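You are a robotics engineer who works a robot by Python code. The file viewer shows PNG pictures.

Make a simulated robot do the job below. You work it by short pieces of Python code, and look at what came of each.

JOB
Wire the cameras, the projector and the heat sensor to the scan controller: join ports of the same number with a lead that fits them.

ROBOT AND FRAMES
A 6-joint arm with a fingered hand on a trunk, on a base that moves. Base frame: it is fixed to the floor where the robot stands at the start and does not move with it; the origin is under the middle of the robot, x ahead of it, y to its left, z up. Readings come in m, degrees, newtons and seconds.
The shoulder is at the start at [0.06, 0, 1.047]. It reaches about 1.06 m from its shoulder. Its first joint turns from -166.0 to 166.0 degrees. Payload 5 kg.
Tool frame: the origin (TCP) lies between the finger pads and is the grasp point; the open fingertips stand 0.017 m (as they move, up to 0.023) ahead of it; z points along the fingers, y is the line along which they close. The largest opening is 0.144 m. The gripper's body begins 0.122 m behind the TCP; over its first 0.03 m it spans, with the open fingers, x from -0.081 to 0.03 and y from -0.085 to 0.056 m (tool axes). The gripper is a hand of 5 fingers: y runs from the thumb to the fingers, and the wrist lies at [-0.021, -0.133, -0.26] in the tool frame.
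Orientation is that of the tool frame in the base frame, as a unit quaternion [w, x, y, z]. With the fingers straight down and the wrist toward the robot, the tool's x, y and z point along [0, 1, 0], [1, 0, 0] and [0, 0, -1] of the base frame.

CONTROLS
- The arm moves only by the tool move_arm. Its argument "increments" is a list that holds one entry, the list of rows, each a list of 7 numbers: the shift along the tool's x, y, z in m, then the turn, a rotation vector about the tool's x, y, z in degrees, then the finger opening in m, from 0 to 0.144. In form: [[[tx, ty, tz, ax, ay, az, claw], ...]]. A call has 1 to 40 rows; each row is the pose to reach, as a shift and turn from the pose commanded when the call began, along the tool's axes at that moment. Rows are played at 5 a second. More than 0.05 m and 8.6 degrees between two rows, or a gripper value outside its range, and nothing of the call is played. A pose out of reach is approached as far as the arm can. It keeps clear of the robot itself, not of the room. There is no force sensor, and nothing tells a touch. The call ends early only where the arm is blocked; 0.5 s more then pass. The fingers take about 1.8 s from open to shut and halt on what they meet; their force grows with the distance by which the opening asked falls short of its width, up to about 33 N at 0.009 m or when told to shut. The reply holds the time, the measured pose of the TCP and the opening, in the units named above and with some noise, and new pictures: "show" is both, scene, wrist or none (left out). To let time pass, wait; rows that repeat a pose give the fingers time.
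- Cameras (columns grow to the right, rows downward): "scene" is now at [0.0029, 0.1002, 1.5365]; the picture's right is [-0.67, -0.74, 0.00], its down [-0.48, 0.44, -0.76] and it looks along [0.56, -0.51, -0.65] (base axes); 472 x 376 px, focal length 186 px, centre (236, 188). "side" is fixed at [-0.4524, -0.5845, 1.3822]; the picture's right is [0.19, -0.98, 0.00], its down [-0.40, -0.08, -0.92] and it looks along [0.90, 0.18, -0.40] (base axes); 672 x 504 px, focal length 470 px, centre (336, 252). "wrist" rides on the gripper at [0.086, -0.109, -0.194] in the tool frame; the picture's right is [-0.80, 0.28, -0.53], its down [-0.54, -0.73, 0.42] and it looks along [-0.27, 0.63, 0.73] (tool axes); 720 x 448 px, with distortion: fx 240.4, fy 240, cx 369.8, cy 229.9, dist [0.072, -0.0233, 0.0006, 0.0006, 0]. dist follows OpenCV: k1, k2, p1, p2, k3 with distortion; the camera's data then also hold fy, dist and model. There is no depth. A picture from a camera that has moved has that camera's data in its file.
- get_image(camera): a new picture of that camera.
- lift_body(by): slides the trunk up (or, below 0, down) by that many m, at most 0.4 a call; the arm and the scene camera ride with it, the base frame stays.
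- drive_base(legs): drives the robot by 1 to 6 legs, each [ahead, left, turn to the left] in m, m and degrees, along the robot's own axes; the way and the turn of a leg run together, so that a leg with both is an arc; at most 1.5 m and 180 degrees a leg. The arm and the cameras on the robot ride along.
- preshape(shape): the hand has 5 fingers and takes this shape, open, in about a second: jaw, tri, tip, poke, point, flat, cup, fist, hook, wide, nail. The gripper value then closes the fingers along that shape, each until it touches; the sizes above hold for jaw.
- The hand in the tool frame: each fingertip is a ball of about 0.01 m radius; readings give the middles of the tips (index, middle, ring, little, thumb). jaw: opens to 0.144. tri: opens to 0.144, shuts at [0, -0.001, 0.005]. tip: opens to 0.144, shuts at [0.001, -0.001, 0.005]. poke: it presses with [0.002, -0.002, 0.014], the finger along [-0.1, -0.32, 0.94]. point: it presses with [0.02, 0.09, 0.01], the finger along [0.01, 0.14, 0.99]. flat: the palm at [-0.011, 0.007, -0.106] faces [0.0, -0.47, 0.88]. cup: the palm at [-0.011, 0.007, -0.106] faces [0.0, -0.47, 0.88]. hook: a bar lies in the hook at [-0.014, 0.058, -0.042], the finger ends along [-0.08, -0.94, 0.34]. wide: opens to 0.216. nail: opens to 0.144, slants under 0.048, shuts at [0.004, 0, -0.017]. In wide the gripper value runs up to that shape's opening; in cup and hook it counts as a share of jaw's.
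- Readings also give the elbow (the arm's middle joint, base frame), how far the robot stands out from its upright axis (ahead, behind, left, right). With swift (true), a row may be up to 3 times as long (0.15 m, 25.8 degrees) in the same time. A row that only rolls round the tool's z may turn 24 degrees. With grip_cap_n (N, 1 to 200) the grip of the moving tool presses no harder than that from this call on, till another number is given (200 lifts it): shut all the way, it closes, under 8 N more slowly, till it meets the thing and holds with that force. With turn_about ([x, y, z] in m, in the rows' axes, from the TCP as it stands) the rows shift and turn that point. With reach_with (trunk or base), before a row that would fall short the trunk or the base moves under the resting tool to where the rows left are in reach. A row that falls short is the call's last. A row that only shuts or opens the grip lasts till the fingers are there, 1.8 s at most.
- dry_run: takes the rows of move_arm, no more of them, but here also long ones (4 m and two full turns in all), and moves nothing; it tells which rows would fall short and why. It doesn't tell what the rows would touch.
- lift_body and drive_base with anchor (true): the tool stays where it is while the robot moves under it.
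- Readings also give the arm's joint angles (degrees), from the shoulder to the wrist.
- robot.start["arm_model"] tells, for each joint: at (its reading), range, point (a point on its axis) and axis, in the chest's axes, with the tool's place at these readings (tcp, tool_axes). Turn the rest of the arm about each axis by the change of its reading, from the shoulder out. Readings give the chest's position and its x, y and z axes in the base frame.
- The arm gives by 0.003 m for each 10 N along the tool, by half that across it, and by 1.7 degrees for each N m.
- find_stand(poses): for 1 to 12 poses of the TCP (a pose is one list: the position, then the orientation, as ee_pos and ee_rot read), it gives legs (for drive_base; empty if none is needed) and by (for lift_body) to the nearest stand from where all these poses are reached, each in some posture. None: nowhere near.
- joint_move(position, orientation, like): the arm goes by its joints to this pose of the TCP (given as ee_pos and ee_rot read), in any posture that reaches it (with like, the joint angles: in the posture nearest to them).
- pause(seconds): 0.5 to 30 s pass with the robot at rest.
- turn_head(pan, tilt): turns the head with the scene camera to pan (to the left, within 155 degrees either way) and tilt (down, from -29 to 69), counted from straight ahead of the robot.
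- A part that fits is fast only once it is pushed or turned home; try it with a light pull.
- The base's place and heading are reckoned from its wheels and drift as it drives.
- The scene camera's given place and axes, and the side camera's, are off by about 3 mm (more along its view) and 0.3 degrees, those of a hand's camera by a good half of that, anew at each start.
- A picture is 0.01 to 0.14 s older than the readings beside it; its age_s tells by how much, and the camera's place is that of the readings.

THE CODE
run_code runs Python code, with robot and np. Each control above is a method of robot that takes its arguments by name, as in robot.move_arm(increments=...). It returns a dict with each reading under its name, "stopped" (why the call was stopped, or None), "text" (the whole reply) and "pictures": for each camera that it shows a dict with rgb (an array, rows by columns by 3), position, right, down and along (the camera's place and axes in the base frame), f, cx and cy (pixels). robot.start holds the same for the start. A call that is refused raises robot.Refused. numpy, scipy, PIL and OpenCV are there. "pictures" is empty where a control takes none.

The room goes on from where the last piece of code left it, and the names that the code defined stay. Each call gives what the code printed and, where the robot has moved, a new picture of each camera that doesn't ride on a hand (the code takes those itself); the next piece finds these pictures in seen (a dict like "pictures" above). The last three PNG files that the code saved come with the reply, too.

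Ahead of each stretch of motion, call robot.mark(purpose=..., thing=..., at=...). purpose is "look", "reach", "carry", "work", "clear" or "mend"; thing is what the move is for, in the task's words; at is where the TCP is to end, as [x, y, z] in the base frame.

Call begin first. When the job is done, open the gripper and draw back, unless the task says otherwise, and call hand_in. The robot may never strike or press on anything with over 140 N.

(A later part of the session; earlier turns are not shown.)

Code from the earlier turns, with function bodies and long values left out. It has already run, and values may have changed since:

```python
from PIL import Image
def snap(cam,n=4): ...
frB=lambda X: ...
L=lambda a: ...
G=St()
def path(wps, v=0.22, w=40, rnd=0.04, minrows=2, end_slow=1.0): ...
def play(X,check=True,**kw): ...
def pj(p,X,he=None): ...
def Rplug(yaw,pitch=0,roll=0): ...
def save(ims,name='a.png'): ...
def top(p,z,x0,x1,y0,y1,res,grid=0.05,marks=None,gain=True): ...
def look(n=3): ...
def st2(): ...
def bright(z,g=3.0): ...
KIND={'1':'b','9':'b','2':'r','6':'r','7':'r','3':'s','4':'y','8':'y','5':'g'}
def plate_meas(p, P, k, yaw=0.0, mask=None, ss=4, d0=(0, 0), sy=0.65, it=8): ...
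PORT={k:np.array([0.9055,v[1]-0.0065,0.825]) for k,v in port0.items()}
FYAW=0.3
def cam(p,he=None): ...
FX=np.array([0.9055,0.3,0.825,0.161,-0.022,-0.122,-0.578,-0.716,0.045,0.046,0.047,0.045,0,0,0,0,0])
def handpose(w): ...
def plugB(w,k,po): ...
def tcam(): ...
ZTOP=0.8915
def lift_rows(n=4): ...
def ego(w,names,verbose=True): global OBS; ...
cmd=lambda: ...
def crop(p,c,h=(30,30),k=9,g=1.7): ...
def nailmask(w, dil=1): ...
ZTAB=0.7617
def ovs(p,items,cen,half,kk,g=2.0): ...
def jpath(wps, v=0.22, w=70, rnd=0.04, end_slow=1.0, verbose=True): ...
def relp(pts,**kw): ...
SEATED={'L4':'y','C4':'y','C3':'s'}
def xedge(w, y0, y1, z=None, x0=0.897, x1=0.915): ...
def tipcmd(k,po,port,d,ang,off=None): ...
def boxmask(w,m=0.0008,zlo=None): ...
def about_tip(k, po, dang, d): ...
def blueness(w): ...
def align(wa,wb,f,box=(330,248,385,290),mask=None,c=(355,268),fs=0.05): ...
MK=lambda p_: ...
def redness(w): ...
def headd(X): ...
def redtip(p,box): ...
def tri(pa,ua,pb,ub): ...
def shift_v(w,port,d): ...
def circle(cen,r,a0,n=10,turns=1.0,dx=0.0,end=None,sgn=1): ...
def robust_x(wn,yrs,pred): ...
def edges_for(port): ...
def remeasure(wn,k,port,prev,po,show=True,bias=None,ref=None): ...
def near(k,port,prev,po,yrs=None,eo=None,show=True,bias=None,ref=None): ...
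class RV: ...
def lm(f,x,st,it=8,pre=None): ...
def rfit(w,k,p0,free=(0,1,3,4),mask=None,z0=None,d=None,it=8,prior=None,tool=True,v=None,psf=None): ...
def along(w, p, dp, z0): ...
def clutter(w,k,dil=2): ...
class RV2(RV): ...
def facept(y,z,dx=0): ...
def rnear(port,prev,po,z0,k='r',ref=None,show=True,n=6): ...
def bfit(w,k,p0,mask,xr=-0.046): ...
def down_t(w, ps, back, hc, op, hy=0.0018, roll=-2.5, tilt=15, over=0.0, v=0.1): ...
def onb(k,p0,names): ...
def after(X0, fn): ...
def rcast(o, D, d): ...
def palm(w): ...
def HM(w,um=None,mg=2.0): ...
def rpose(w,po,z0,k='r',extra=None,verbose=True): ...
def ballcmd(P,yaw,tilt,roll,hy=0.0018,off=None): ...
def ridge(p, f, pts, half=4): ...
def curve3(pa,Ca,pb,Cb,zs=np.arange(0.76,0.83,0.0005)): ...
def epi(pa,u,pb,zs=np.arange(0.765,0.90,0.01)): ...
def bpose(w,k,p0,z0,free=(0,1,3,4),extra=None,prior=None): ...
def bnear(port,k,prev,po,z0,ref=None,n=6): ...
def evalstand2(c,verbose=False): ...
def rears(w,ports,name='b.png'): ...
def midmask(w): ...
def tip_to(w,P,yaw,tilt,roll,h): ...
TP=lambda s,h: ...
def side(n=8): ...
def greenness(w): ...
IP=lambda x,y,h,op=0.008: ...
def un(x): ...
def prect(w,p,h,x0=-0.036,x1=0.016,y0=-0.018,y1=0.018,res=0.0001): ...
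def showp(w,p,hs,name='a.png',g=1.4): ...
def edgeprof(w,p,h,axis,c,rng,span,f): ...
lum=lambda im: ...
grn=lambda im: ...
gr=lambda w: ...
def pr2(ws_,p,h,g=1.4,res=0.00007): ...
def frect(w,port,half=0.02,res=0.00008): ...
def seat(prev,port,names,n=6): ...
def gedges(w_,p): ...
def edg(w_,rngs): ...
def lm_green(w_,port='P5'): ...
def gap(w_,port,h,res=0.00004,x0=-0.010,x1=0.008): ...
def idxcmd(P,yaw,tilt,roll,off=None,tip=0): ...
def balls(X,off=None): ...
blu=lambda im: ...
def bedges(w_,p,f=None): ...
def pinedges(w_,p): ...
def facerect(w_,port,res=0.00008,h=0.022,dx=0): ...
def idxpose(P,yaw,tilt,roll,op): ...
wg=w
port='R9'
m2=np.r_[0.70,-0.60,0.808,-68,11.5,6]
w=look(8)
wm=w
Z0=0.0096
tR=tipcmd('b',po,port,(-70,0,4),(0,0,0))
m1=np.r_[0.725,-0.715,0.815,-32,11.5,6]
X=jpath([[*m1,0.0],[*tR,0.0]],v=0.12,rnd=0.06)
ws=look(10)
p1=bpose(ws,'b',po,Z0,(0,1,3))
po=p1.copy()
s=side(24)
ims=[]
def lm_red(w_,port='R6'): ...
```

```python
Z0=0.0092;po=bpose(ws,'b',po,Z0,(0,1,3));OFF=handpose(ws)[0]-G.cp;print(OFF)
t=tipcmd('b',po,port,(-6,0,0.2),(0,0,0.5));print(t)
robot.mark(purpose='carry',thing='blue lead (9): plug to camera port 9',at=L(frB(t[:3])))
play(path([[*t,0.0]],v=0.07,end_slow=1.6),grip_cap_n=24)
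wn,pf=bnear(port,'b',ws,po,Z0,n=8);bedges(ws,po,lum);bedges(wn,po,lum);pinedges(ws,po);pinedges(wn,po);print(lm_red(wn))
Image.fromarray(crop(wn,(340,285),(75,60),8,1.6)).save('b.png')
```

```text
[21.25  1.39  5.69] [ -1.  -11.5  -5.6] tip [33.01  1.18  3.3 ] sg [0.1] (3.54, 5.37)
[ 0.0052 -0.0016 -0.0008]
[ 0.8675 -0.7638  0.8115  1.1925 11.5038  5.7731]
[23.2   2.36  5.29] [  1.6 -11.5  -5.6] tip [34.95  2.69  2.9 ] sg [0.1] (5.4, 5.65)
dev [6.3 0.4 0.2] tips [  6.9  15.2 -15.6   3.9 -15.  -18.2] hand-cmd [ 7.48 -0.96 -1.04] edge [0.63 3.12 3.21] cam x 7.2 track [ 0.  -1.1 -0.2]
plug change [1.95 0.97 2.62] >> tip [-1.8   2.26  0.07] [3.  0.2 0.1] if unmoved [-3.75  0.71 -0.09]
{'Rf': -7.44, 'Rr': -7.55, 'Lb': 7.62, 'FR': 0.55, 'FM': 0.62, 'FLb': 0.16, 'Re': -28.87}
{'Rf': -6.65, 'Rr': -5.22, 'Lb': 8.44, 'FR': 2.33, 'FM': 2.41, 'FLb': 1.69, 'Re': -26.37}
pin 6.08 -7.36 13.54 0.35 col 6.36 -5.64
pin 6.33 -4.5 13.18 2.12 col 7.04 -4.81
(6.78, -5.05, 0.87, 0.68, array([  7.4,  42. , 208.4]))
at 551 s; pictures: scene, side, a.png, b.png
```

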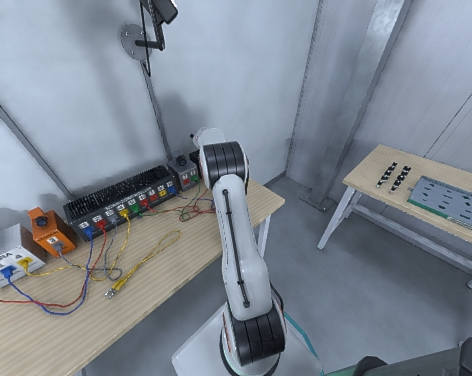

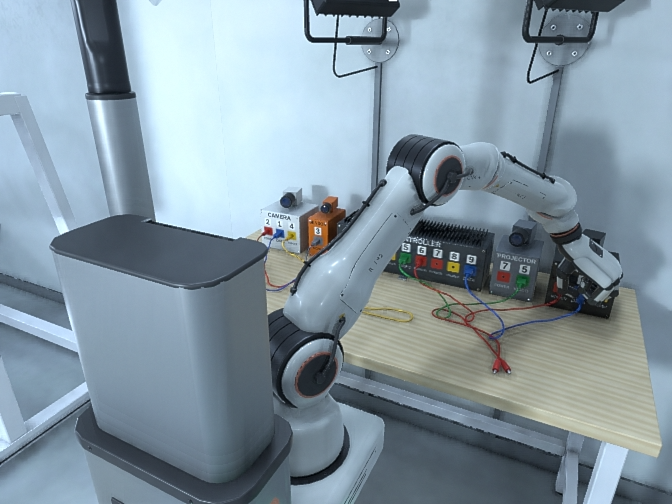

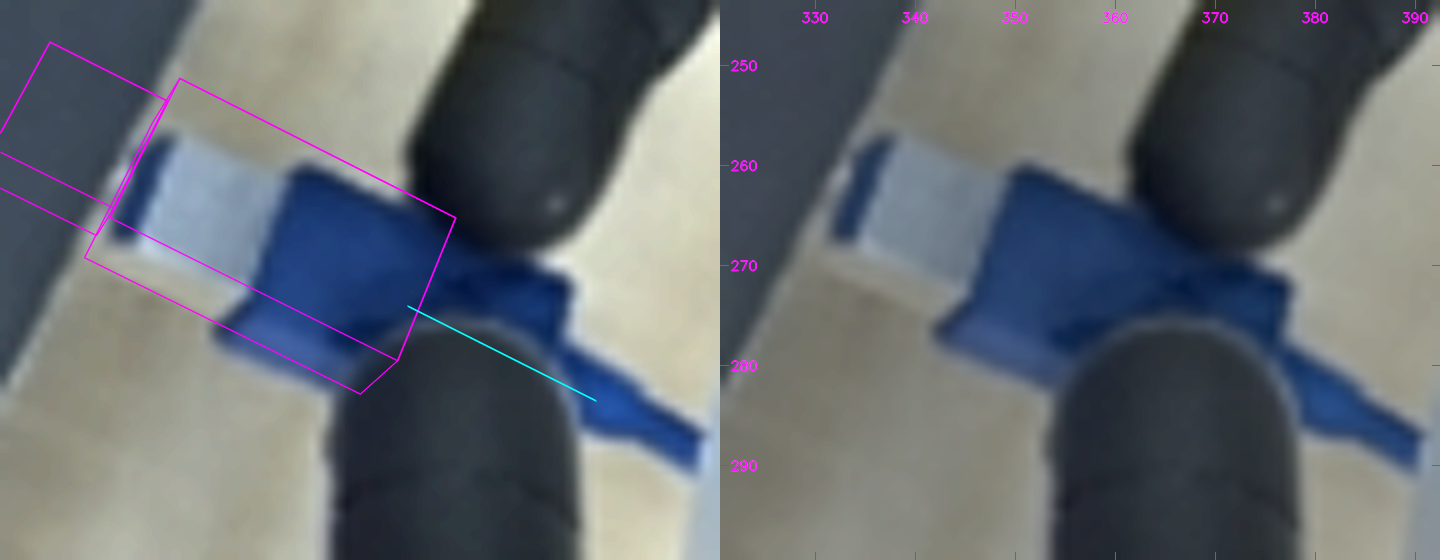

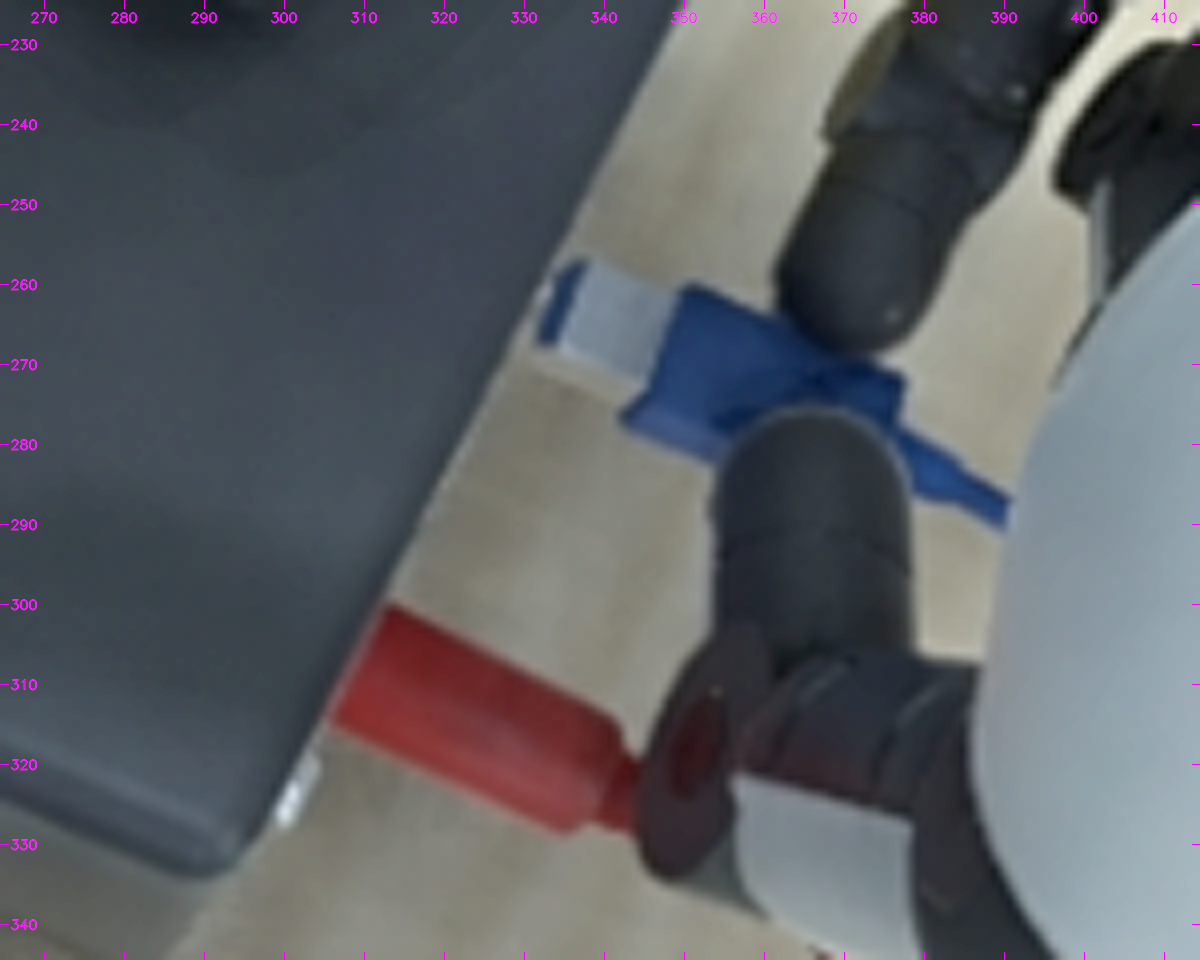

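```python
ex=boxmask(wn,0.001);print(G.open)
for z0 in (0.0092,0.0075):
    a=bpose(wn,'b',pf,z0,(0,1,3,4,5),extra=ex);a=bpose(wn,'b',a,z0,(0,1,3,4,5),extra=ex)
    if z0==0.0092: pq=a.copy()
bpose(ws,'b',po,Z0,(0,1,3,4,5))
pf=bpose(wn,'b',pf,Z0,(0,1,3),extra=ex);bedges(wn,pf,lum);bedges(wn,pf);bedges(ws,po)
save(pr2([ws],po,0.0058)+pr2([wn],pf,0.0058),'a.png')
s=side(24);ims=[]
for dz in (-0.003,-0.0015,0):
    pz=bpose(wn,'b',pf,Z0+dz,(0,1,3),extra=ex);tp,an=plugB(wn,'b',pz);P=np.r_[tp-0.012*Rplug(*an)[:,0]-[0.001,0,0],an]
    ims.append(ovs(s,[('b',P)],(580,298),(14,16),16,2.2)[1])
save(ims,'b.png')
```

```text
0.0077
[23.65  2.94  6.29] [ 3.3 -8.4 -8.8] tip [35.5   3.61  4.53] sg [0.2 0.3 0.4] (4.97, 4.91)
[23.63  2.88  6.2 ] [ 3.2 -8.7 -9. ] tip [35.47  3.55  4.39] sg [0.2 0.3 0.4] (5.47, 5.37)
[22.69  1.54  3.89] [  1.8 -10.9  -7.3] tip [34.47  1.92  1.62] sg [0.2 0.4 0.5] (4.85, 5.02)
[22.75  1.57  4.  ] [  2.  -10.6  -7.9] tip [34.53  1.99  1.79] sg [0.2 0.4 0.5] (5.34, 5.49)
[21.25  1.24  5.54] [ -1.3 -12.   -9.1] tip [32.98  0.97  3.04] sg [0.1 0.2 0.4] (3.3, 5.44)
[23.23  2.38  5.29] [  1.5 -11.5  -5.6] tip [34.99  2.7   2.89] sg [0.1] (5.16, 5.27)
{'Rf': -7.44, 'Rr': -7.76, 'Lb': 7.67, 'FR': 0.46, 'FM': 0.35, 'FLb': 0.28, 'Re': -28.47}
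{'Rf': -6.87, 'Rr': -6.96, 'Lb': 7.36, 'FR': -0.08, 'FM': -0.01, 'FLb': -0.34, 'Re': -27.91}
{'Rf': -6.98, 'Rr': -6.91, 'Lb': 7.21, 'FR': 0.1, 'FM': 0.29, 'FLb': -0.3, 'Re': -28.31}
[22.11  0.77  2.51] [  1.7 -11.5  -5.6] tip [33.87  1.12  0.12] sg [0.1] (5.02, 5.1)
[22.69  1.59  3.9 ] [  1.7 -11.5  -5.6] tip [34.44  1.92  1.5 ] sg [0.1] (5.19, 5.16)
[23.24  2.39  5.29] [  1.5 -11.5  -5.6] tip [34.99  2.7   2.89] sg [0.2] (5.44, 5.51)
at 551 s; pictures: a.png, b.png
```

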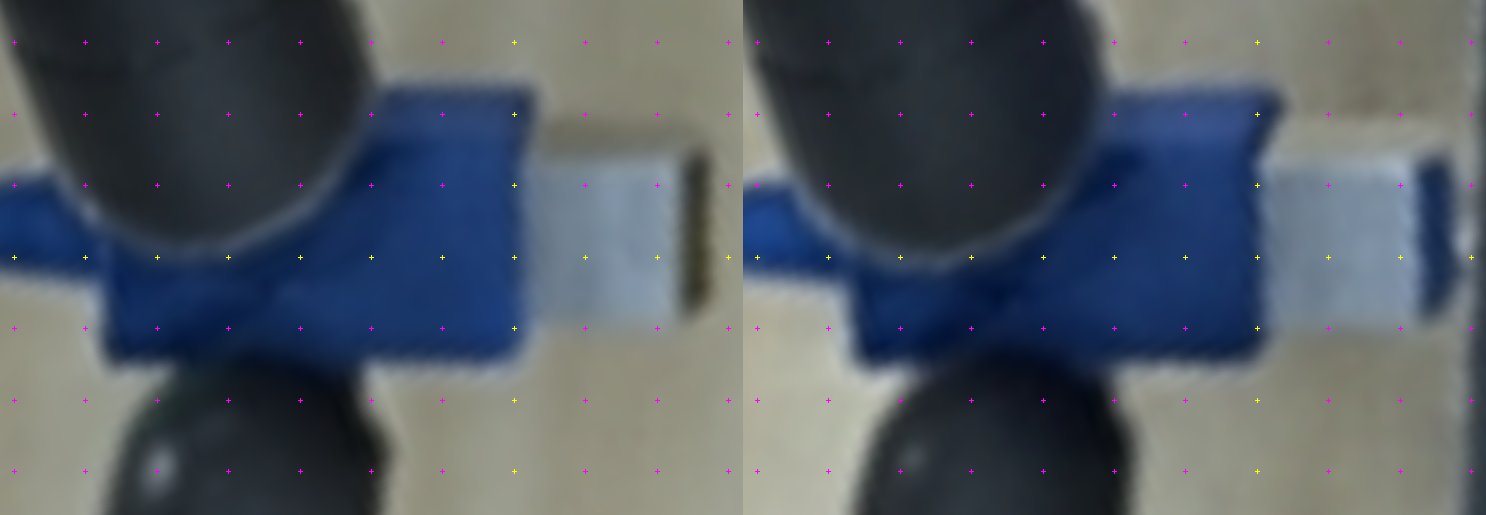

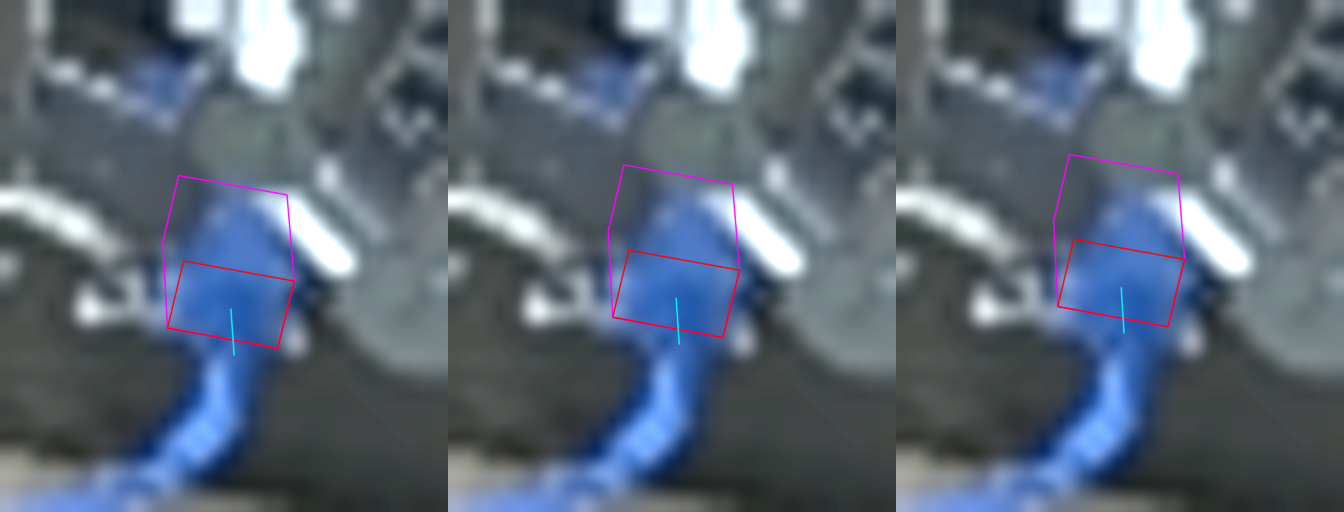

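```python
Z0=0.0076;po=pf.copy();po[4]=-8.8;po[5]=-5.0;po=bpose(wn,'b',po,Z0,(0,1,3),extra=ex);tp,an=plugB(wn,'b',po);d=(tp-PORT[port])*1000;print(d,an,lm_green(wn))
print('rear of R6',[edgeprof(w_,np.r_[PORT['R6'],FYAW,0,0],0.0,'x',-.0288,.004,(.004,.0055),lum) for w_ in (ws,wn)])
t=about_tip('b',po,np.array([-(an[0]-FYAW),-an[1],-an[2]*0.5]),(0.5,-d[1],-d[2]));c=cmd();print(t-c)
robot.mark(purpose='work',thing='blue lead (9): plug into camera port 9',at=L(frB(t[:3]+[0.015,0,0])))
play([np.r_[c+(t-c)*a,0.0] for a in (0.4,0.85,1.0)])
wo=wn;wn,pf=bnear(port,'b',wn,po,Z0,n=8);print(G.open);bedges(wo,po,lum);bedges(wn,po,lum);pinedges(wo,po);pinedges(wn,po);print(lm_red(wn))
align(wo,wn,blueness,mask=nailmask(wn,2)|HM(wn)|boxmask(wn,0.001),box=(340,248,392,292))
```

```text
[22.92  2.01  4.67] [ 3.2 -8.8 -5. ] tip [34.76  2.67  2.83] sg [0.1] (5.48, 5.18)
[-1.974   2.2412 -0.0396] [4.2978 3.0752 0.3351] (nan, -10.36, nan, nan, array([  7.6, -48.7, 208.4]))
rear of R6 [(-32.52, 0.54), (-33.12, 2.02)]
[-0.0001 -0.0001  0.0018 -4.0023 -3.0752 -0.1676]
[23.06  1.93  4.65] [ 2.7 -8.8 -5. ] tip [34.9   2.49  2.81] sg [0.2] (9.25, 8.26)
dev [4.1 0.4 0.8] tips [  6.9  15.2 -15.6   3.9 -15.  -18.2] hand-cmd [ 5.15 -0.39 -0.62] edge [-0.07  1.02  1.15] cam x 21.5 track [-0.   0.1  0.1]
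plug change [ 0.14 -0.08 -0.47] >> tip [-3.67  0.43  0.45] [0.2 0.1 0.5] if unmoved [-3.8   0.61  0.47]
0.0076
{'Rf': -7.44, 'Rr': -7.77, 'Lb': 7.72, 'FR': 0.71, 'FM': 0.75, 'FLb': 0.25, 'Re': -28.72}
{'Rf': -7.46, 'Rr': -7.36, 'Lb': 7.7, 'FR': 0.75, 'FM': 0.76, 'FLb': 0.3, 'Re': -28.68}
pin 5.01 -5.76 11.56 0.35 col 5.98 -5.95
pin 5.85 -5.72 11.03 0.44 col 5.67 -5.95
(6.95, -4.83, 1.06, 0.88, array([ 21.7,  39.4, 208. ]))
shift [-0.11 -0.12] turn 0.49
at 552 s; pictures: scene, side, a.png
```

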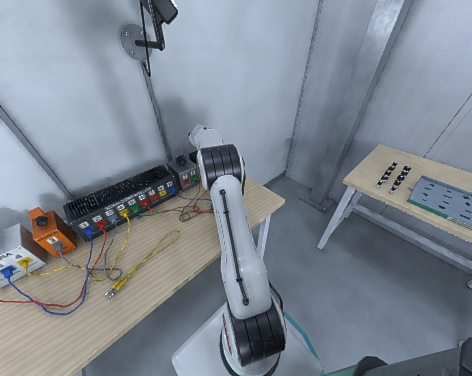

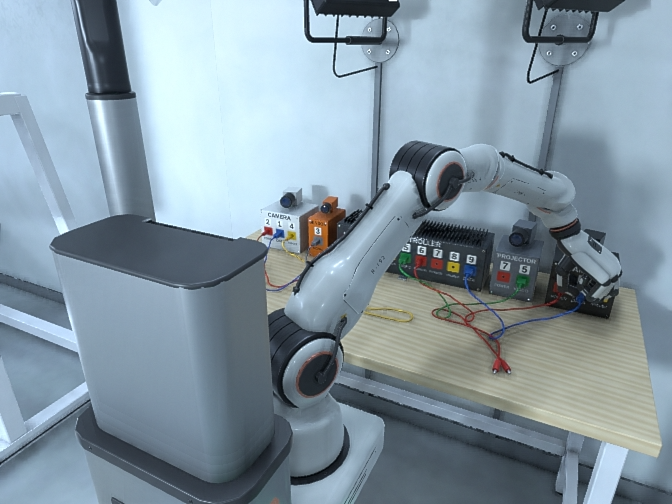

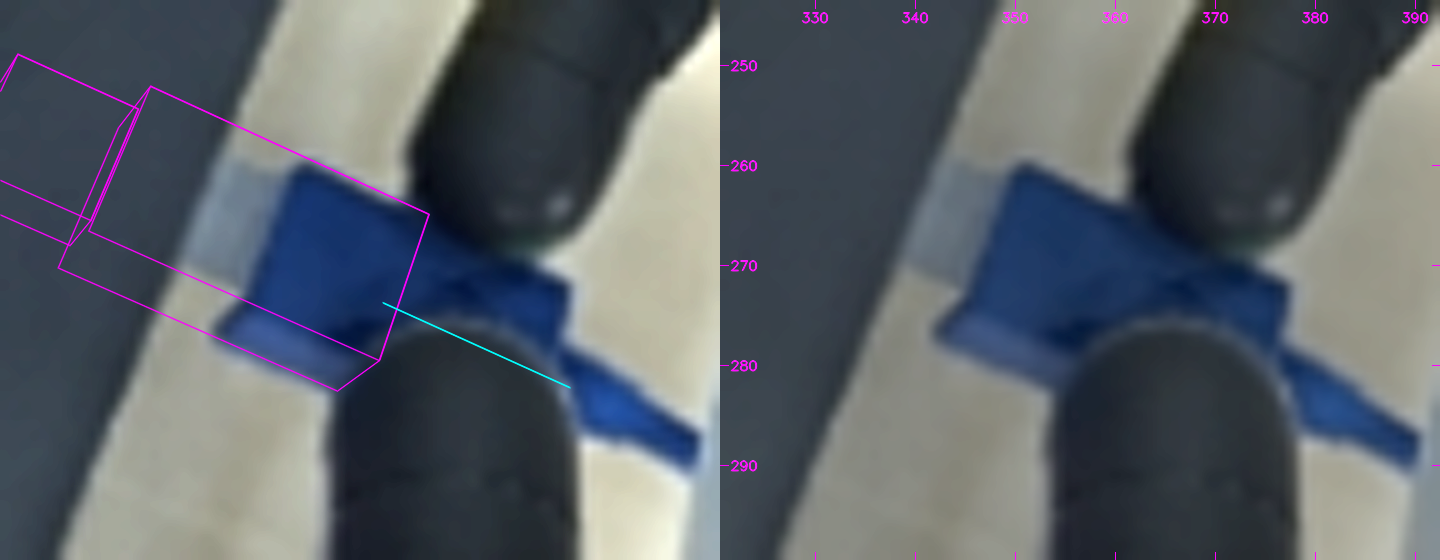

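```python
po=pf.copy();po[3]+=0.1
relp([(1.5,-0.2,-0.35),(3.3,-0.2,-0.4),(5.0,-0.2,-0.4),(6.5,-0.2,-0.4)])
wo=wn;wn,pf=bnear(port,'b',wn,po,Z0,n=8);print(G.open);bedges(wo,po,lum);bedges(wn,po,lum);print(lm_red(wn))
align(wo,wn,blueness,mask=nailmask(wn,2)|HM(wn)|boxmask(wn,0.001),box=(340,248,392,292))
Image.fromarray(crop(wn,(375,250),(120,100),5,1.6)).save('b.png')
```

```text
[23.13  1.94  4.64] [ 2.1 -8.8 -5. ] tip [34.98  2.37  2.8 ] sg [0.2] (13.9, 10.09)
dev [ 3.8 -0.4 -0. ] tips [  6.9  15.2 -15.6   5.2 -15.1 -18. ] hand-cmd [ 4.77 -0.41  0.28] edge [-2.39  1.52  1.69] cam x 28.0 track [-0.   0.6  1.8]
plug change [ 0.08  0.01 -0.71] >> tip [2.55 0.14 0.87] [-0.3 -0.1  0.7] if unmoved [2.47 0.28 0.89]
0.0076
{'Rf': -7.4, 'Rr': -7.45, 'Lb': 7.76, 'FR': 0.63, 'FM': 0.63, 'FLb': 0.11, 'Re': -28.79}
{'Rf': -7.18, 'Rr': -7.45, 'Lb': 8.01, 'FR': -2.07, 'FM': -1.95, 'FLb': -2.98, 'Re': -28.72}
(6.99, -4.84, 1.08, 0.91, array([ 28.2,  38.9, 208.5]))
shift [-0.13 -0.07] turn 0.29
at 553 s; pictures: scene, side, a.png, b.png
```

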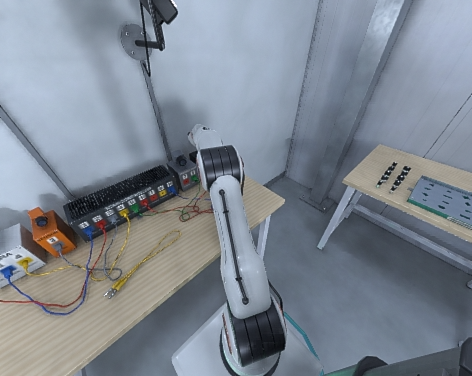

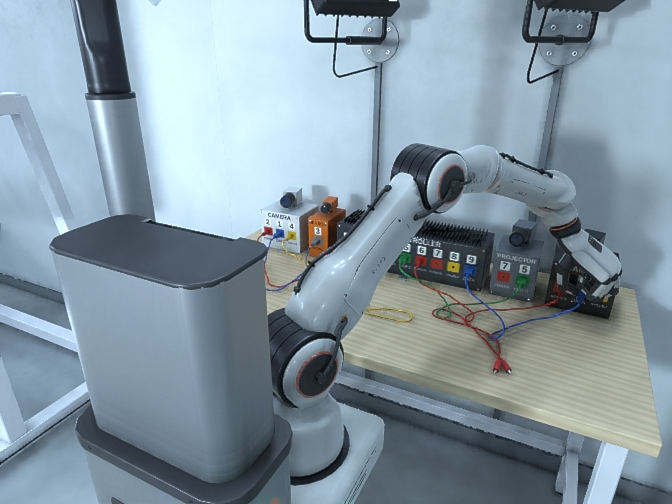

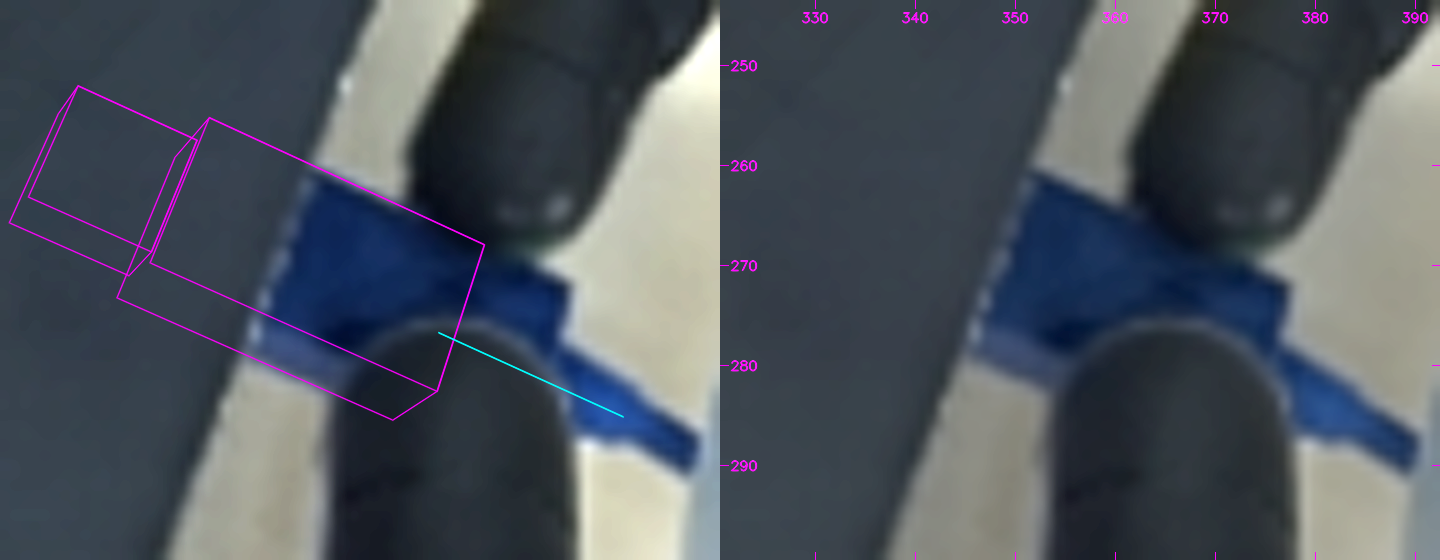

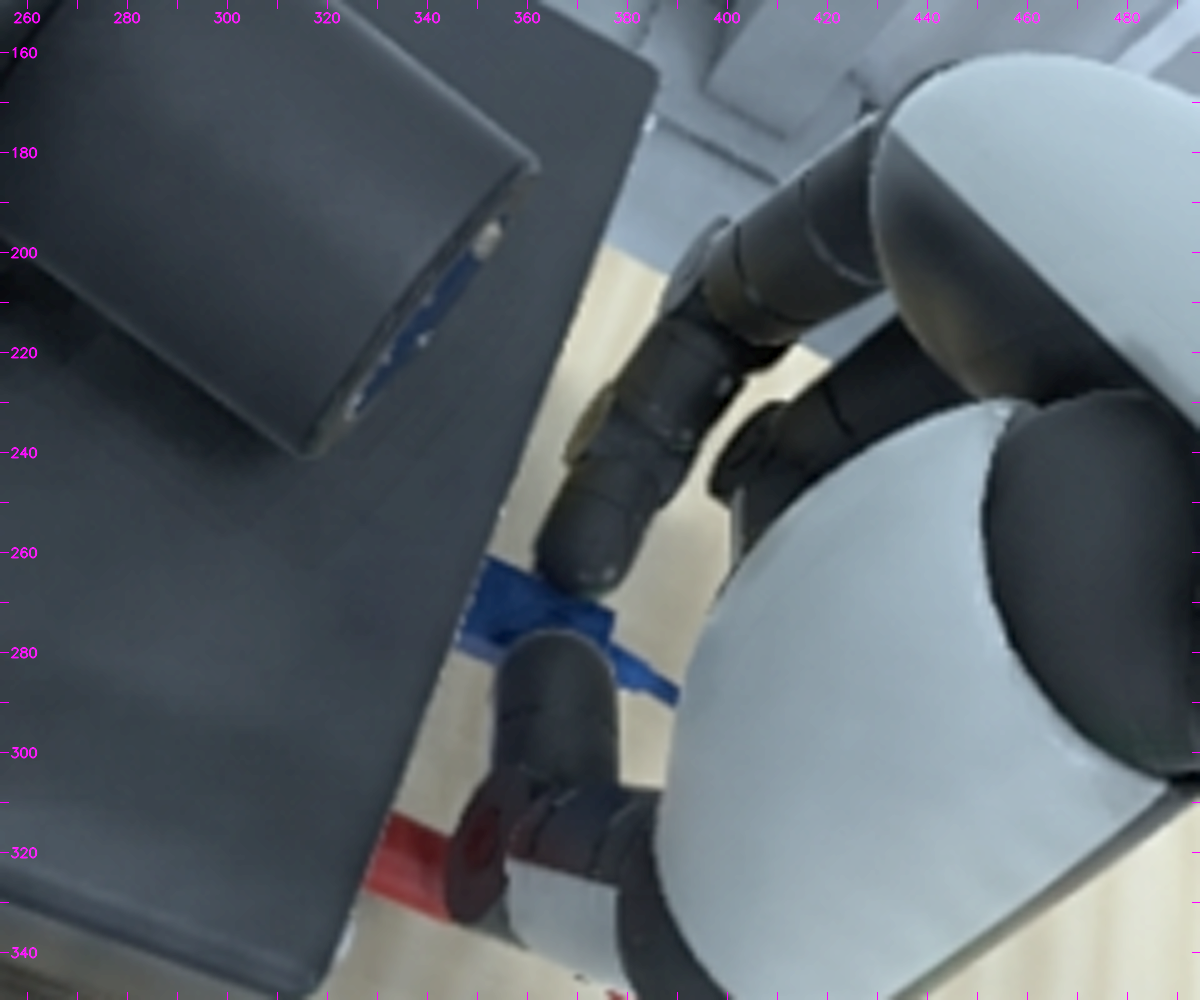

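```python
relp([(2,0,0),(4.5,0,0),(7,0,0),(9,0,0),(10.5,0,0)])
wo=wn;wn=seat(wo,port,['R9','R6']);print(G.open,lm_red(wn));pg=np.r_[PORT[port],FYAW,0,0]
def rearx(w_,port,h=.0058,span=(-.007,-.004),c=-.032,rng=.006): return edgeprof(w_,np.r_[PORT[port],FYAW,0,0],h,'x',c,rng,span,lum)
def edgex(w_,port): return (np.nanpercentile(np.array([xedge(w_,*yr)[0]-FX[0] for yr in edges_for(port)]),[25,50,75])*1000).round(2)
print('rear',rearx(wn,port),edgex(wn,port));bedges(wn,po,lum)
```

```text
dev [ 2.3 -0.9  1.4] tips [  6.9  15.2 -15.6   3.6 -14.6 -18.1] hand-cmd [ 3.27 -0.96  0.11]
0.0076 (7.32, -8.34, -0.51, 0.35, array([ 37. ,  37.5, 208.7]))
rear (-30.58, 4.21) [-10.15  -7.05   1.75]
{'Rf': -6.88, 'Rr': -7.45, 'Lb': 6.09, 'FR': -1.29, 'FM': 0.73, 'FLb': -2.27, 'Re': -29.83}
at 554 s; pictures: scene, side, b.png, a.png
```

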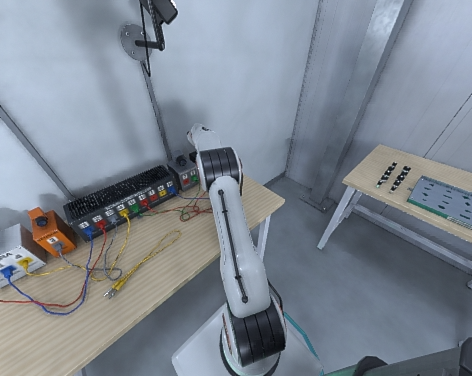

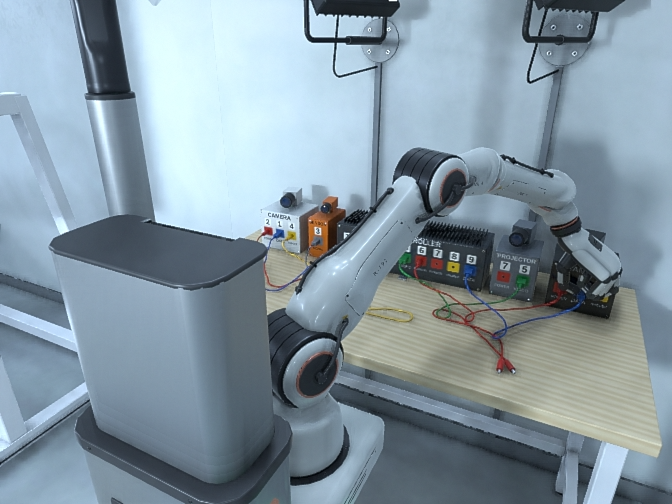

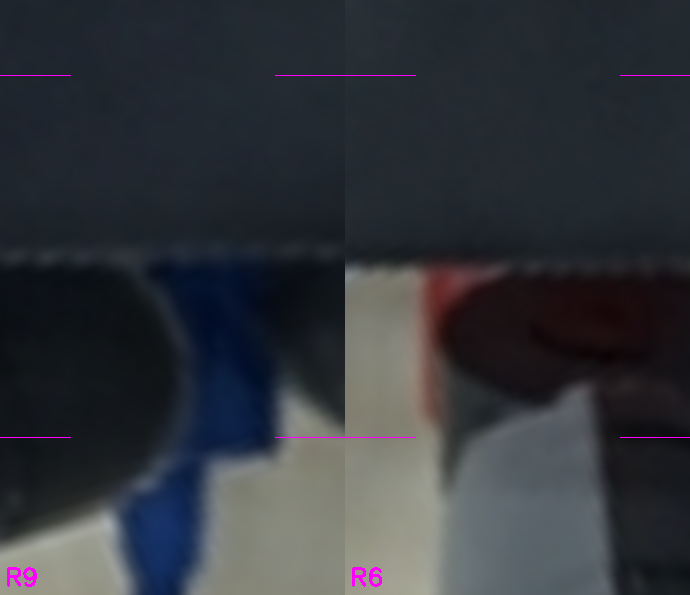

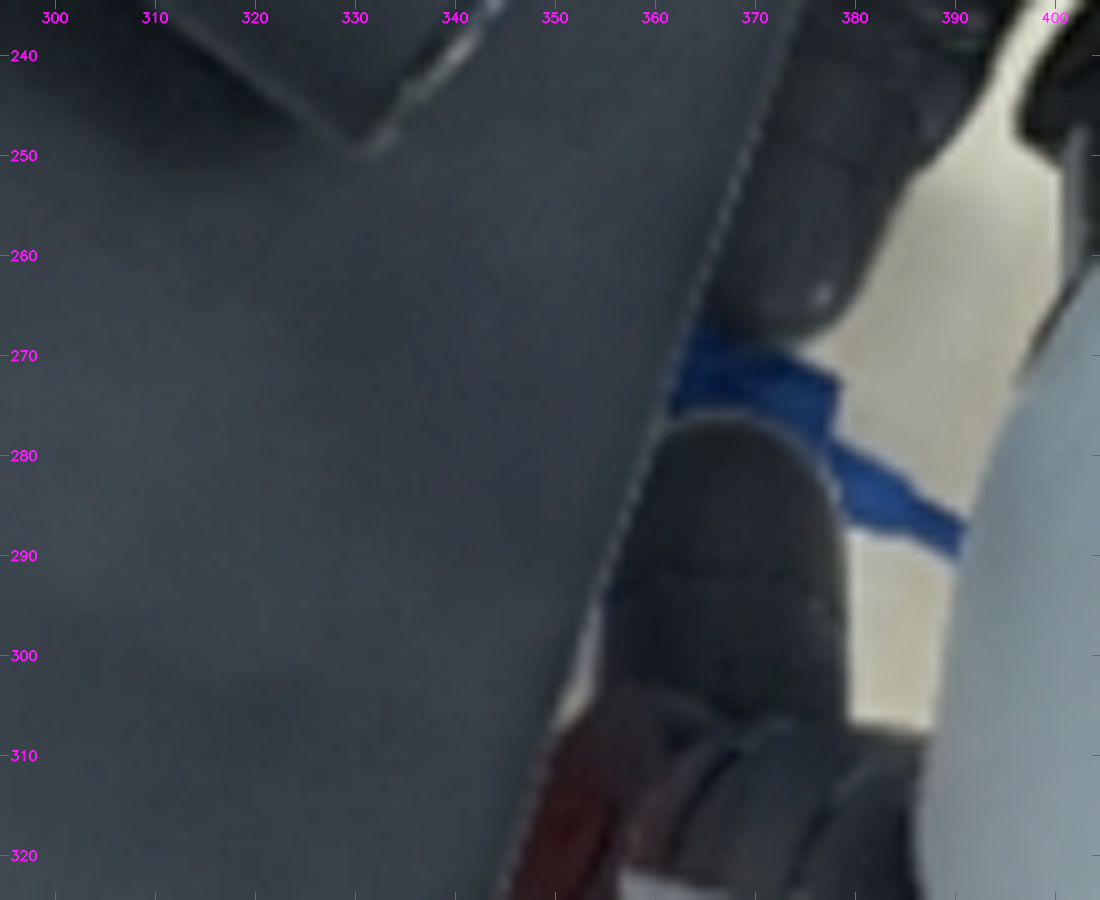

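```python
relp([(2,0.1,0),(4,0.2,0),(6,0.2,0)])
wo=wn;wn=seat(wo,port,['R9','R6']);print(G.open)
def boxedge(w_,port,span=(-.02,.02)):
    pg=np.r_[PORT[port][:2],ZTOP,FYAW,0,0];return [edgeprof(w_,pg,0,'x',0.0,.004,sp_,lum) for sp_ in ((-.015,-.005),(-.005,.005),(.005,.015))]
print('rear',rearx(wn,port),boxedge(wn,port),boxedge(wo,port));bedges(wn,po,lum)
s=side(24);Image.fromarray(crop(s,(575,295),(30,22),18,2.0)).save('c.png')
```

```text
dev [ 0.8 -1.3  0.4] tips [  6.9  15.2 -15.6   3.6 -14.6 -18.1] hand-cmd [ 1.77 -0.46  1.06]
0.0077
rear (-28.96, 3.17) [(1.32, 1.04), (1.41, 1.35), (-4.47, 2.69)] [(1.32, 2.43), (1.75, 1.13), (1.74, 1.44)]
{'Rf': -7.42, 'Rr': -6.77, 'Lb': 6.61, 'FR': -1.23, 'FM': 0.54, 'FLb': 2.0, 'Re': -29.05}
at 555 s; pictures: scene, side, b.png, a.png, c.png
```

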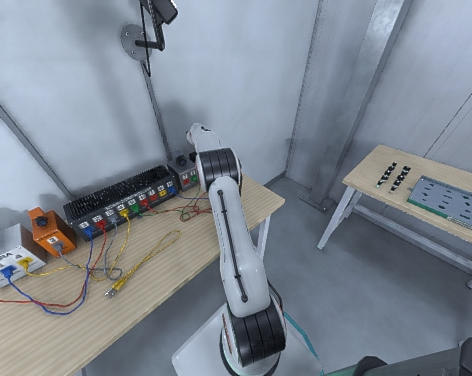

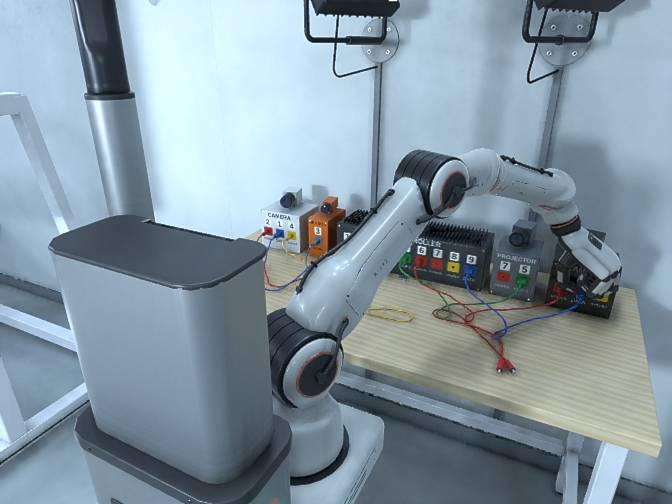

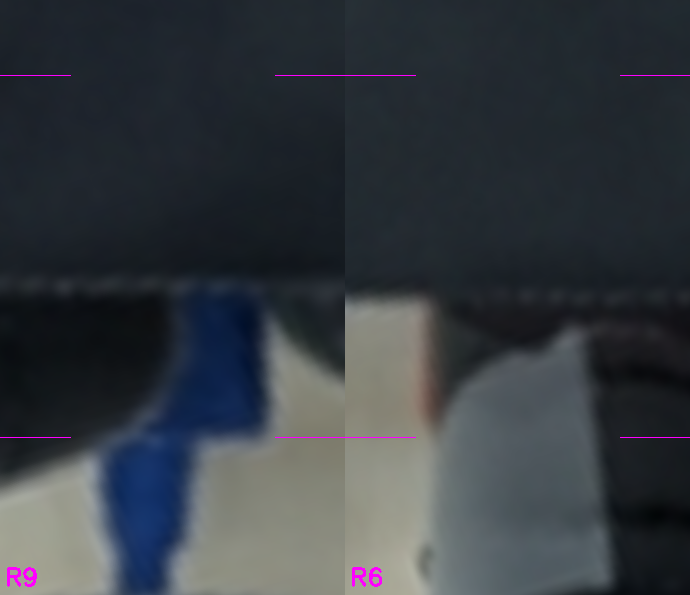

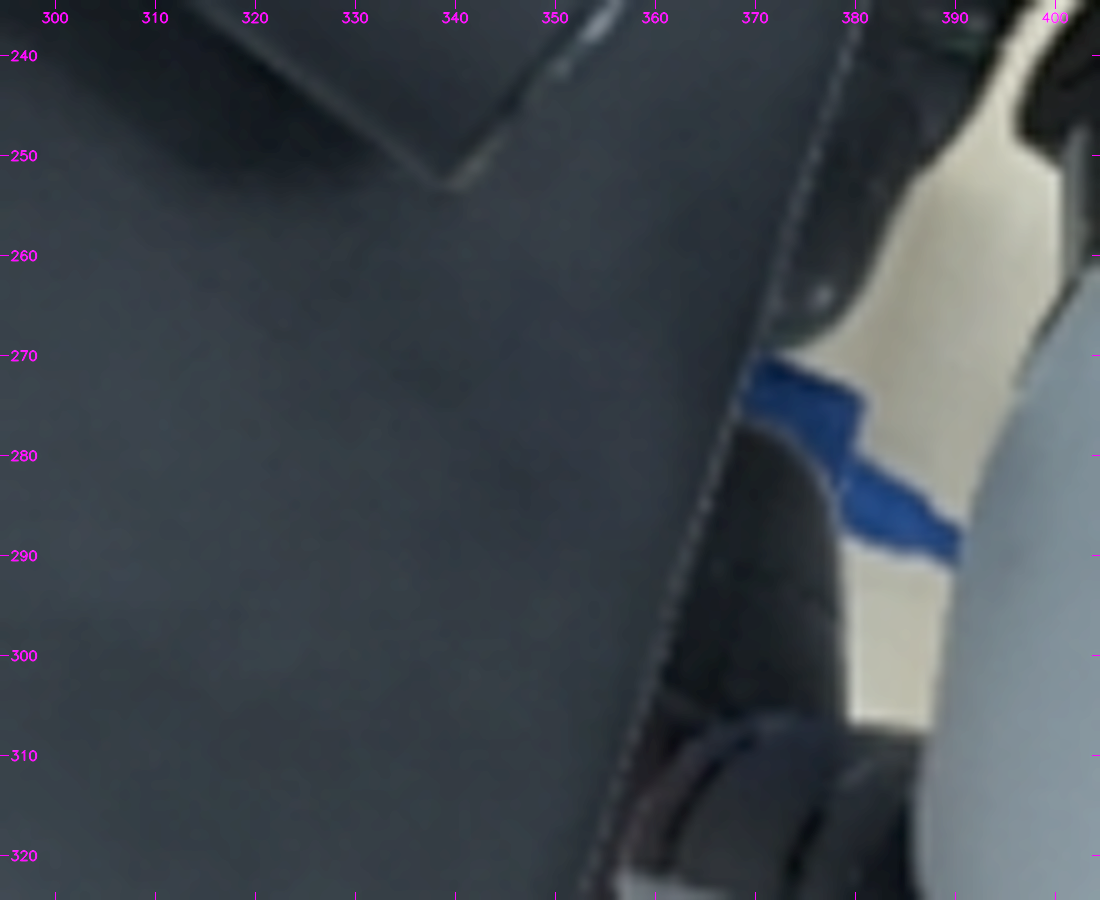

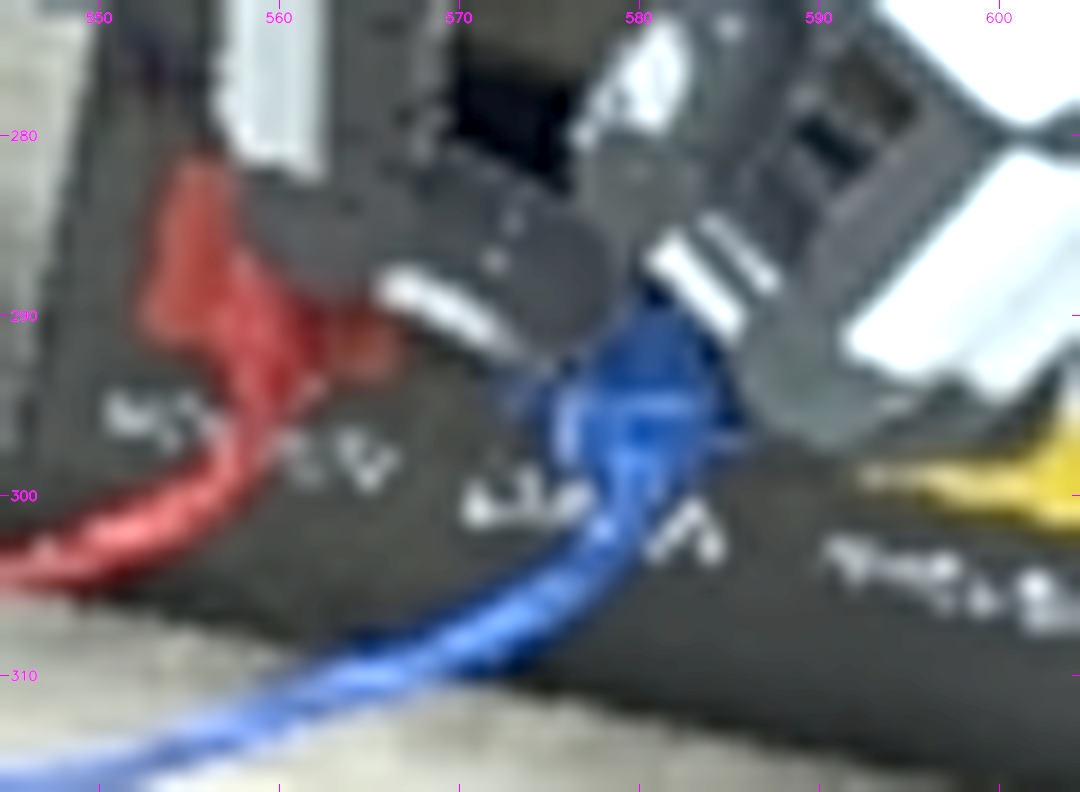

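```python
robot.mark(purpose='work',thing='blue lead (9): press home and light pull at camera port 9',at=L(frB(G.cp+[-0.007,0,0])))
relp([(1.2,0,0),(2.4,0,0)],grip_cap_n=28);w3=seat(wn,port,['R9','R6'],n=4);print('rear',rearx(w3,port),boxedge(w3,port),G.open)
relp([(-3,0,0),(-5.5,0,0)]);relp([(-1,0,0),(-2.6,0,0),(-4.2,0,0)],grip_cap_n=4)
w4=seat(w3,port,['R9','R6']);print('rear',rearx(w4,port),boxedge(w4,port),G.open)
```

```text
dev [-0.7 -0.4  2.8] tips [  4.6  14.5 -15.    4.9 -16.  -16.5] hand-cmd [ 0.24 -0.48  1.34]
rear (-29.93, 3.17) [(0.43, 0.85), (0.44, 1.44), (1.52, 1.17)] 0.0076
dev [ 5.  -0.4  1.2] tips [  5.2  15.2 -15.5   6.5 -15.3 -17.5] hand-cmd [ 6.03 -0.58  0.86]
rear (-29.75, 2.39) [(1.62, 5.02), (0.9, 1.19), (0.92, 0.87)] 0.0094
at 558 s; pictures: scene, side, b.png, a.png
```

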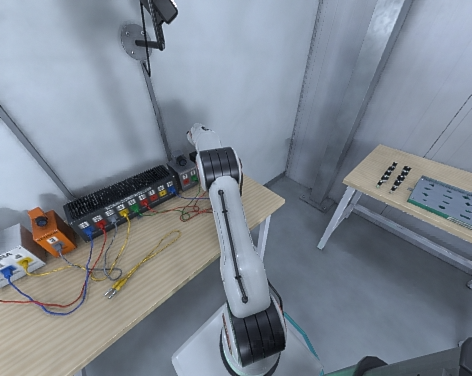

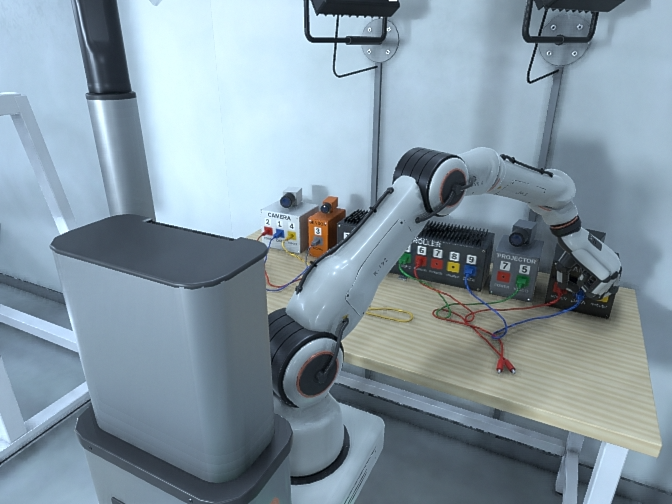

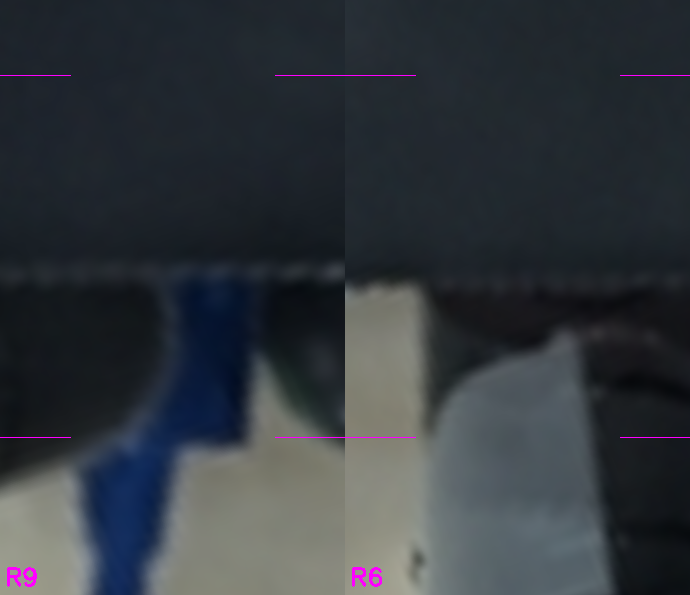

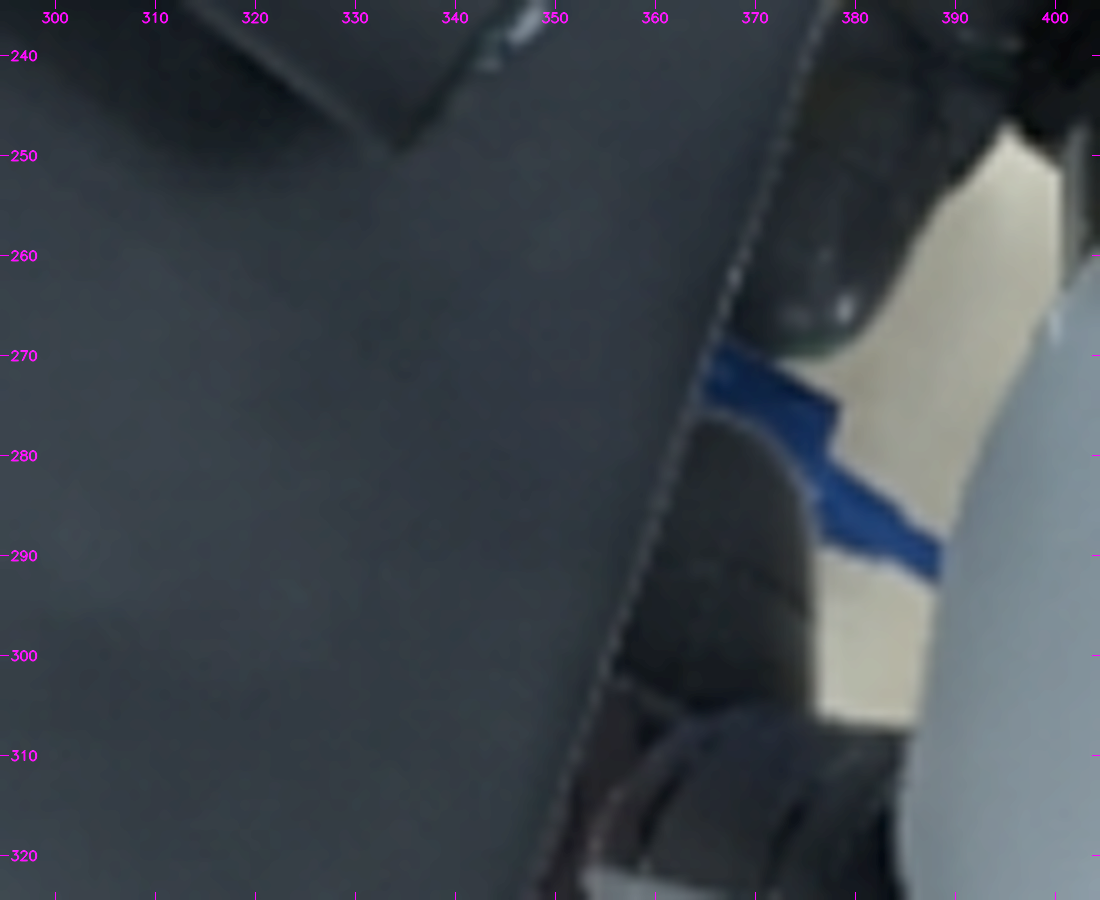

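```python
SEATED['R9']='b'
s=side(20);sc=snap('scene',20)
Image.fromarray(crop(s,(470,335),(75,50),9,1.2)).save('a.png')
Image.fromarray(top(s,ZTAB+0.004,0.48,0.90,-0.80,-0.24,0.0005)).save('b.png')
Image.fromarray(top(sc,ZTAB+0.004,0.48,0.95,-0.70,0.0,0.0006)).save('c.png')
```

```text
at 558 s; pictures: a.png, b.png, c.png
```

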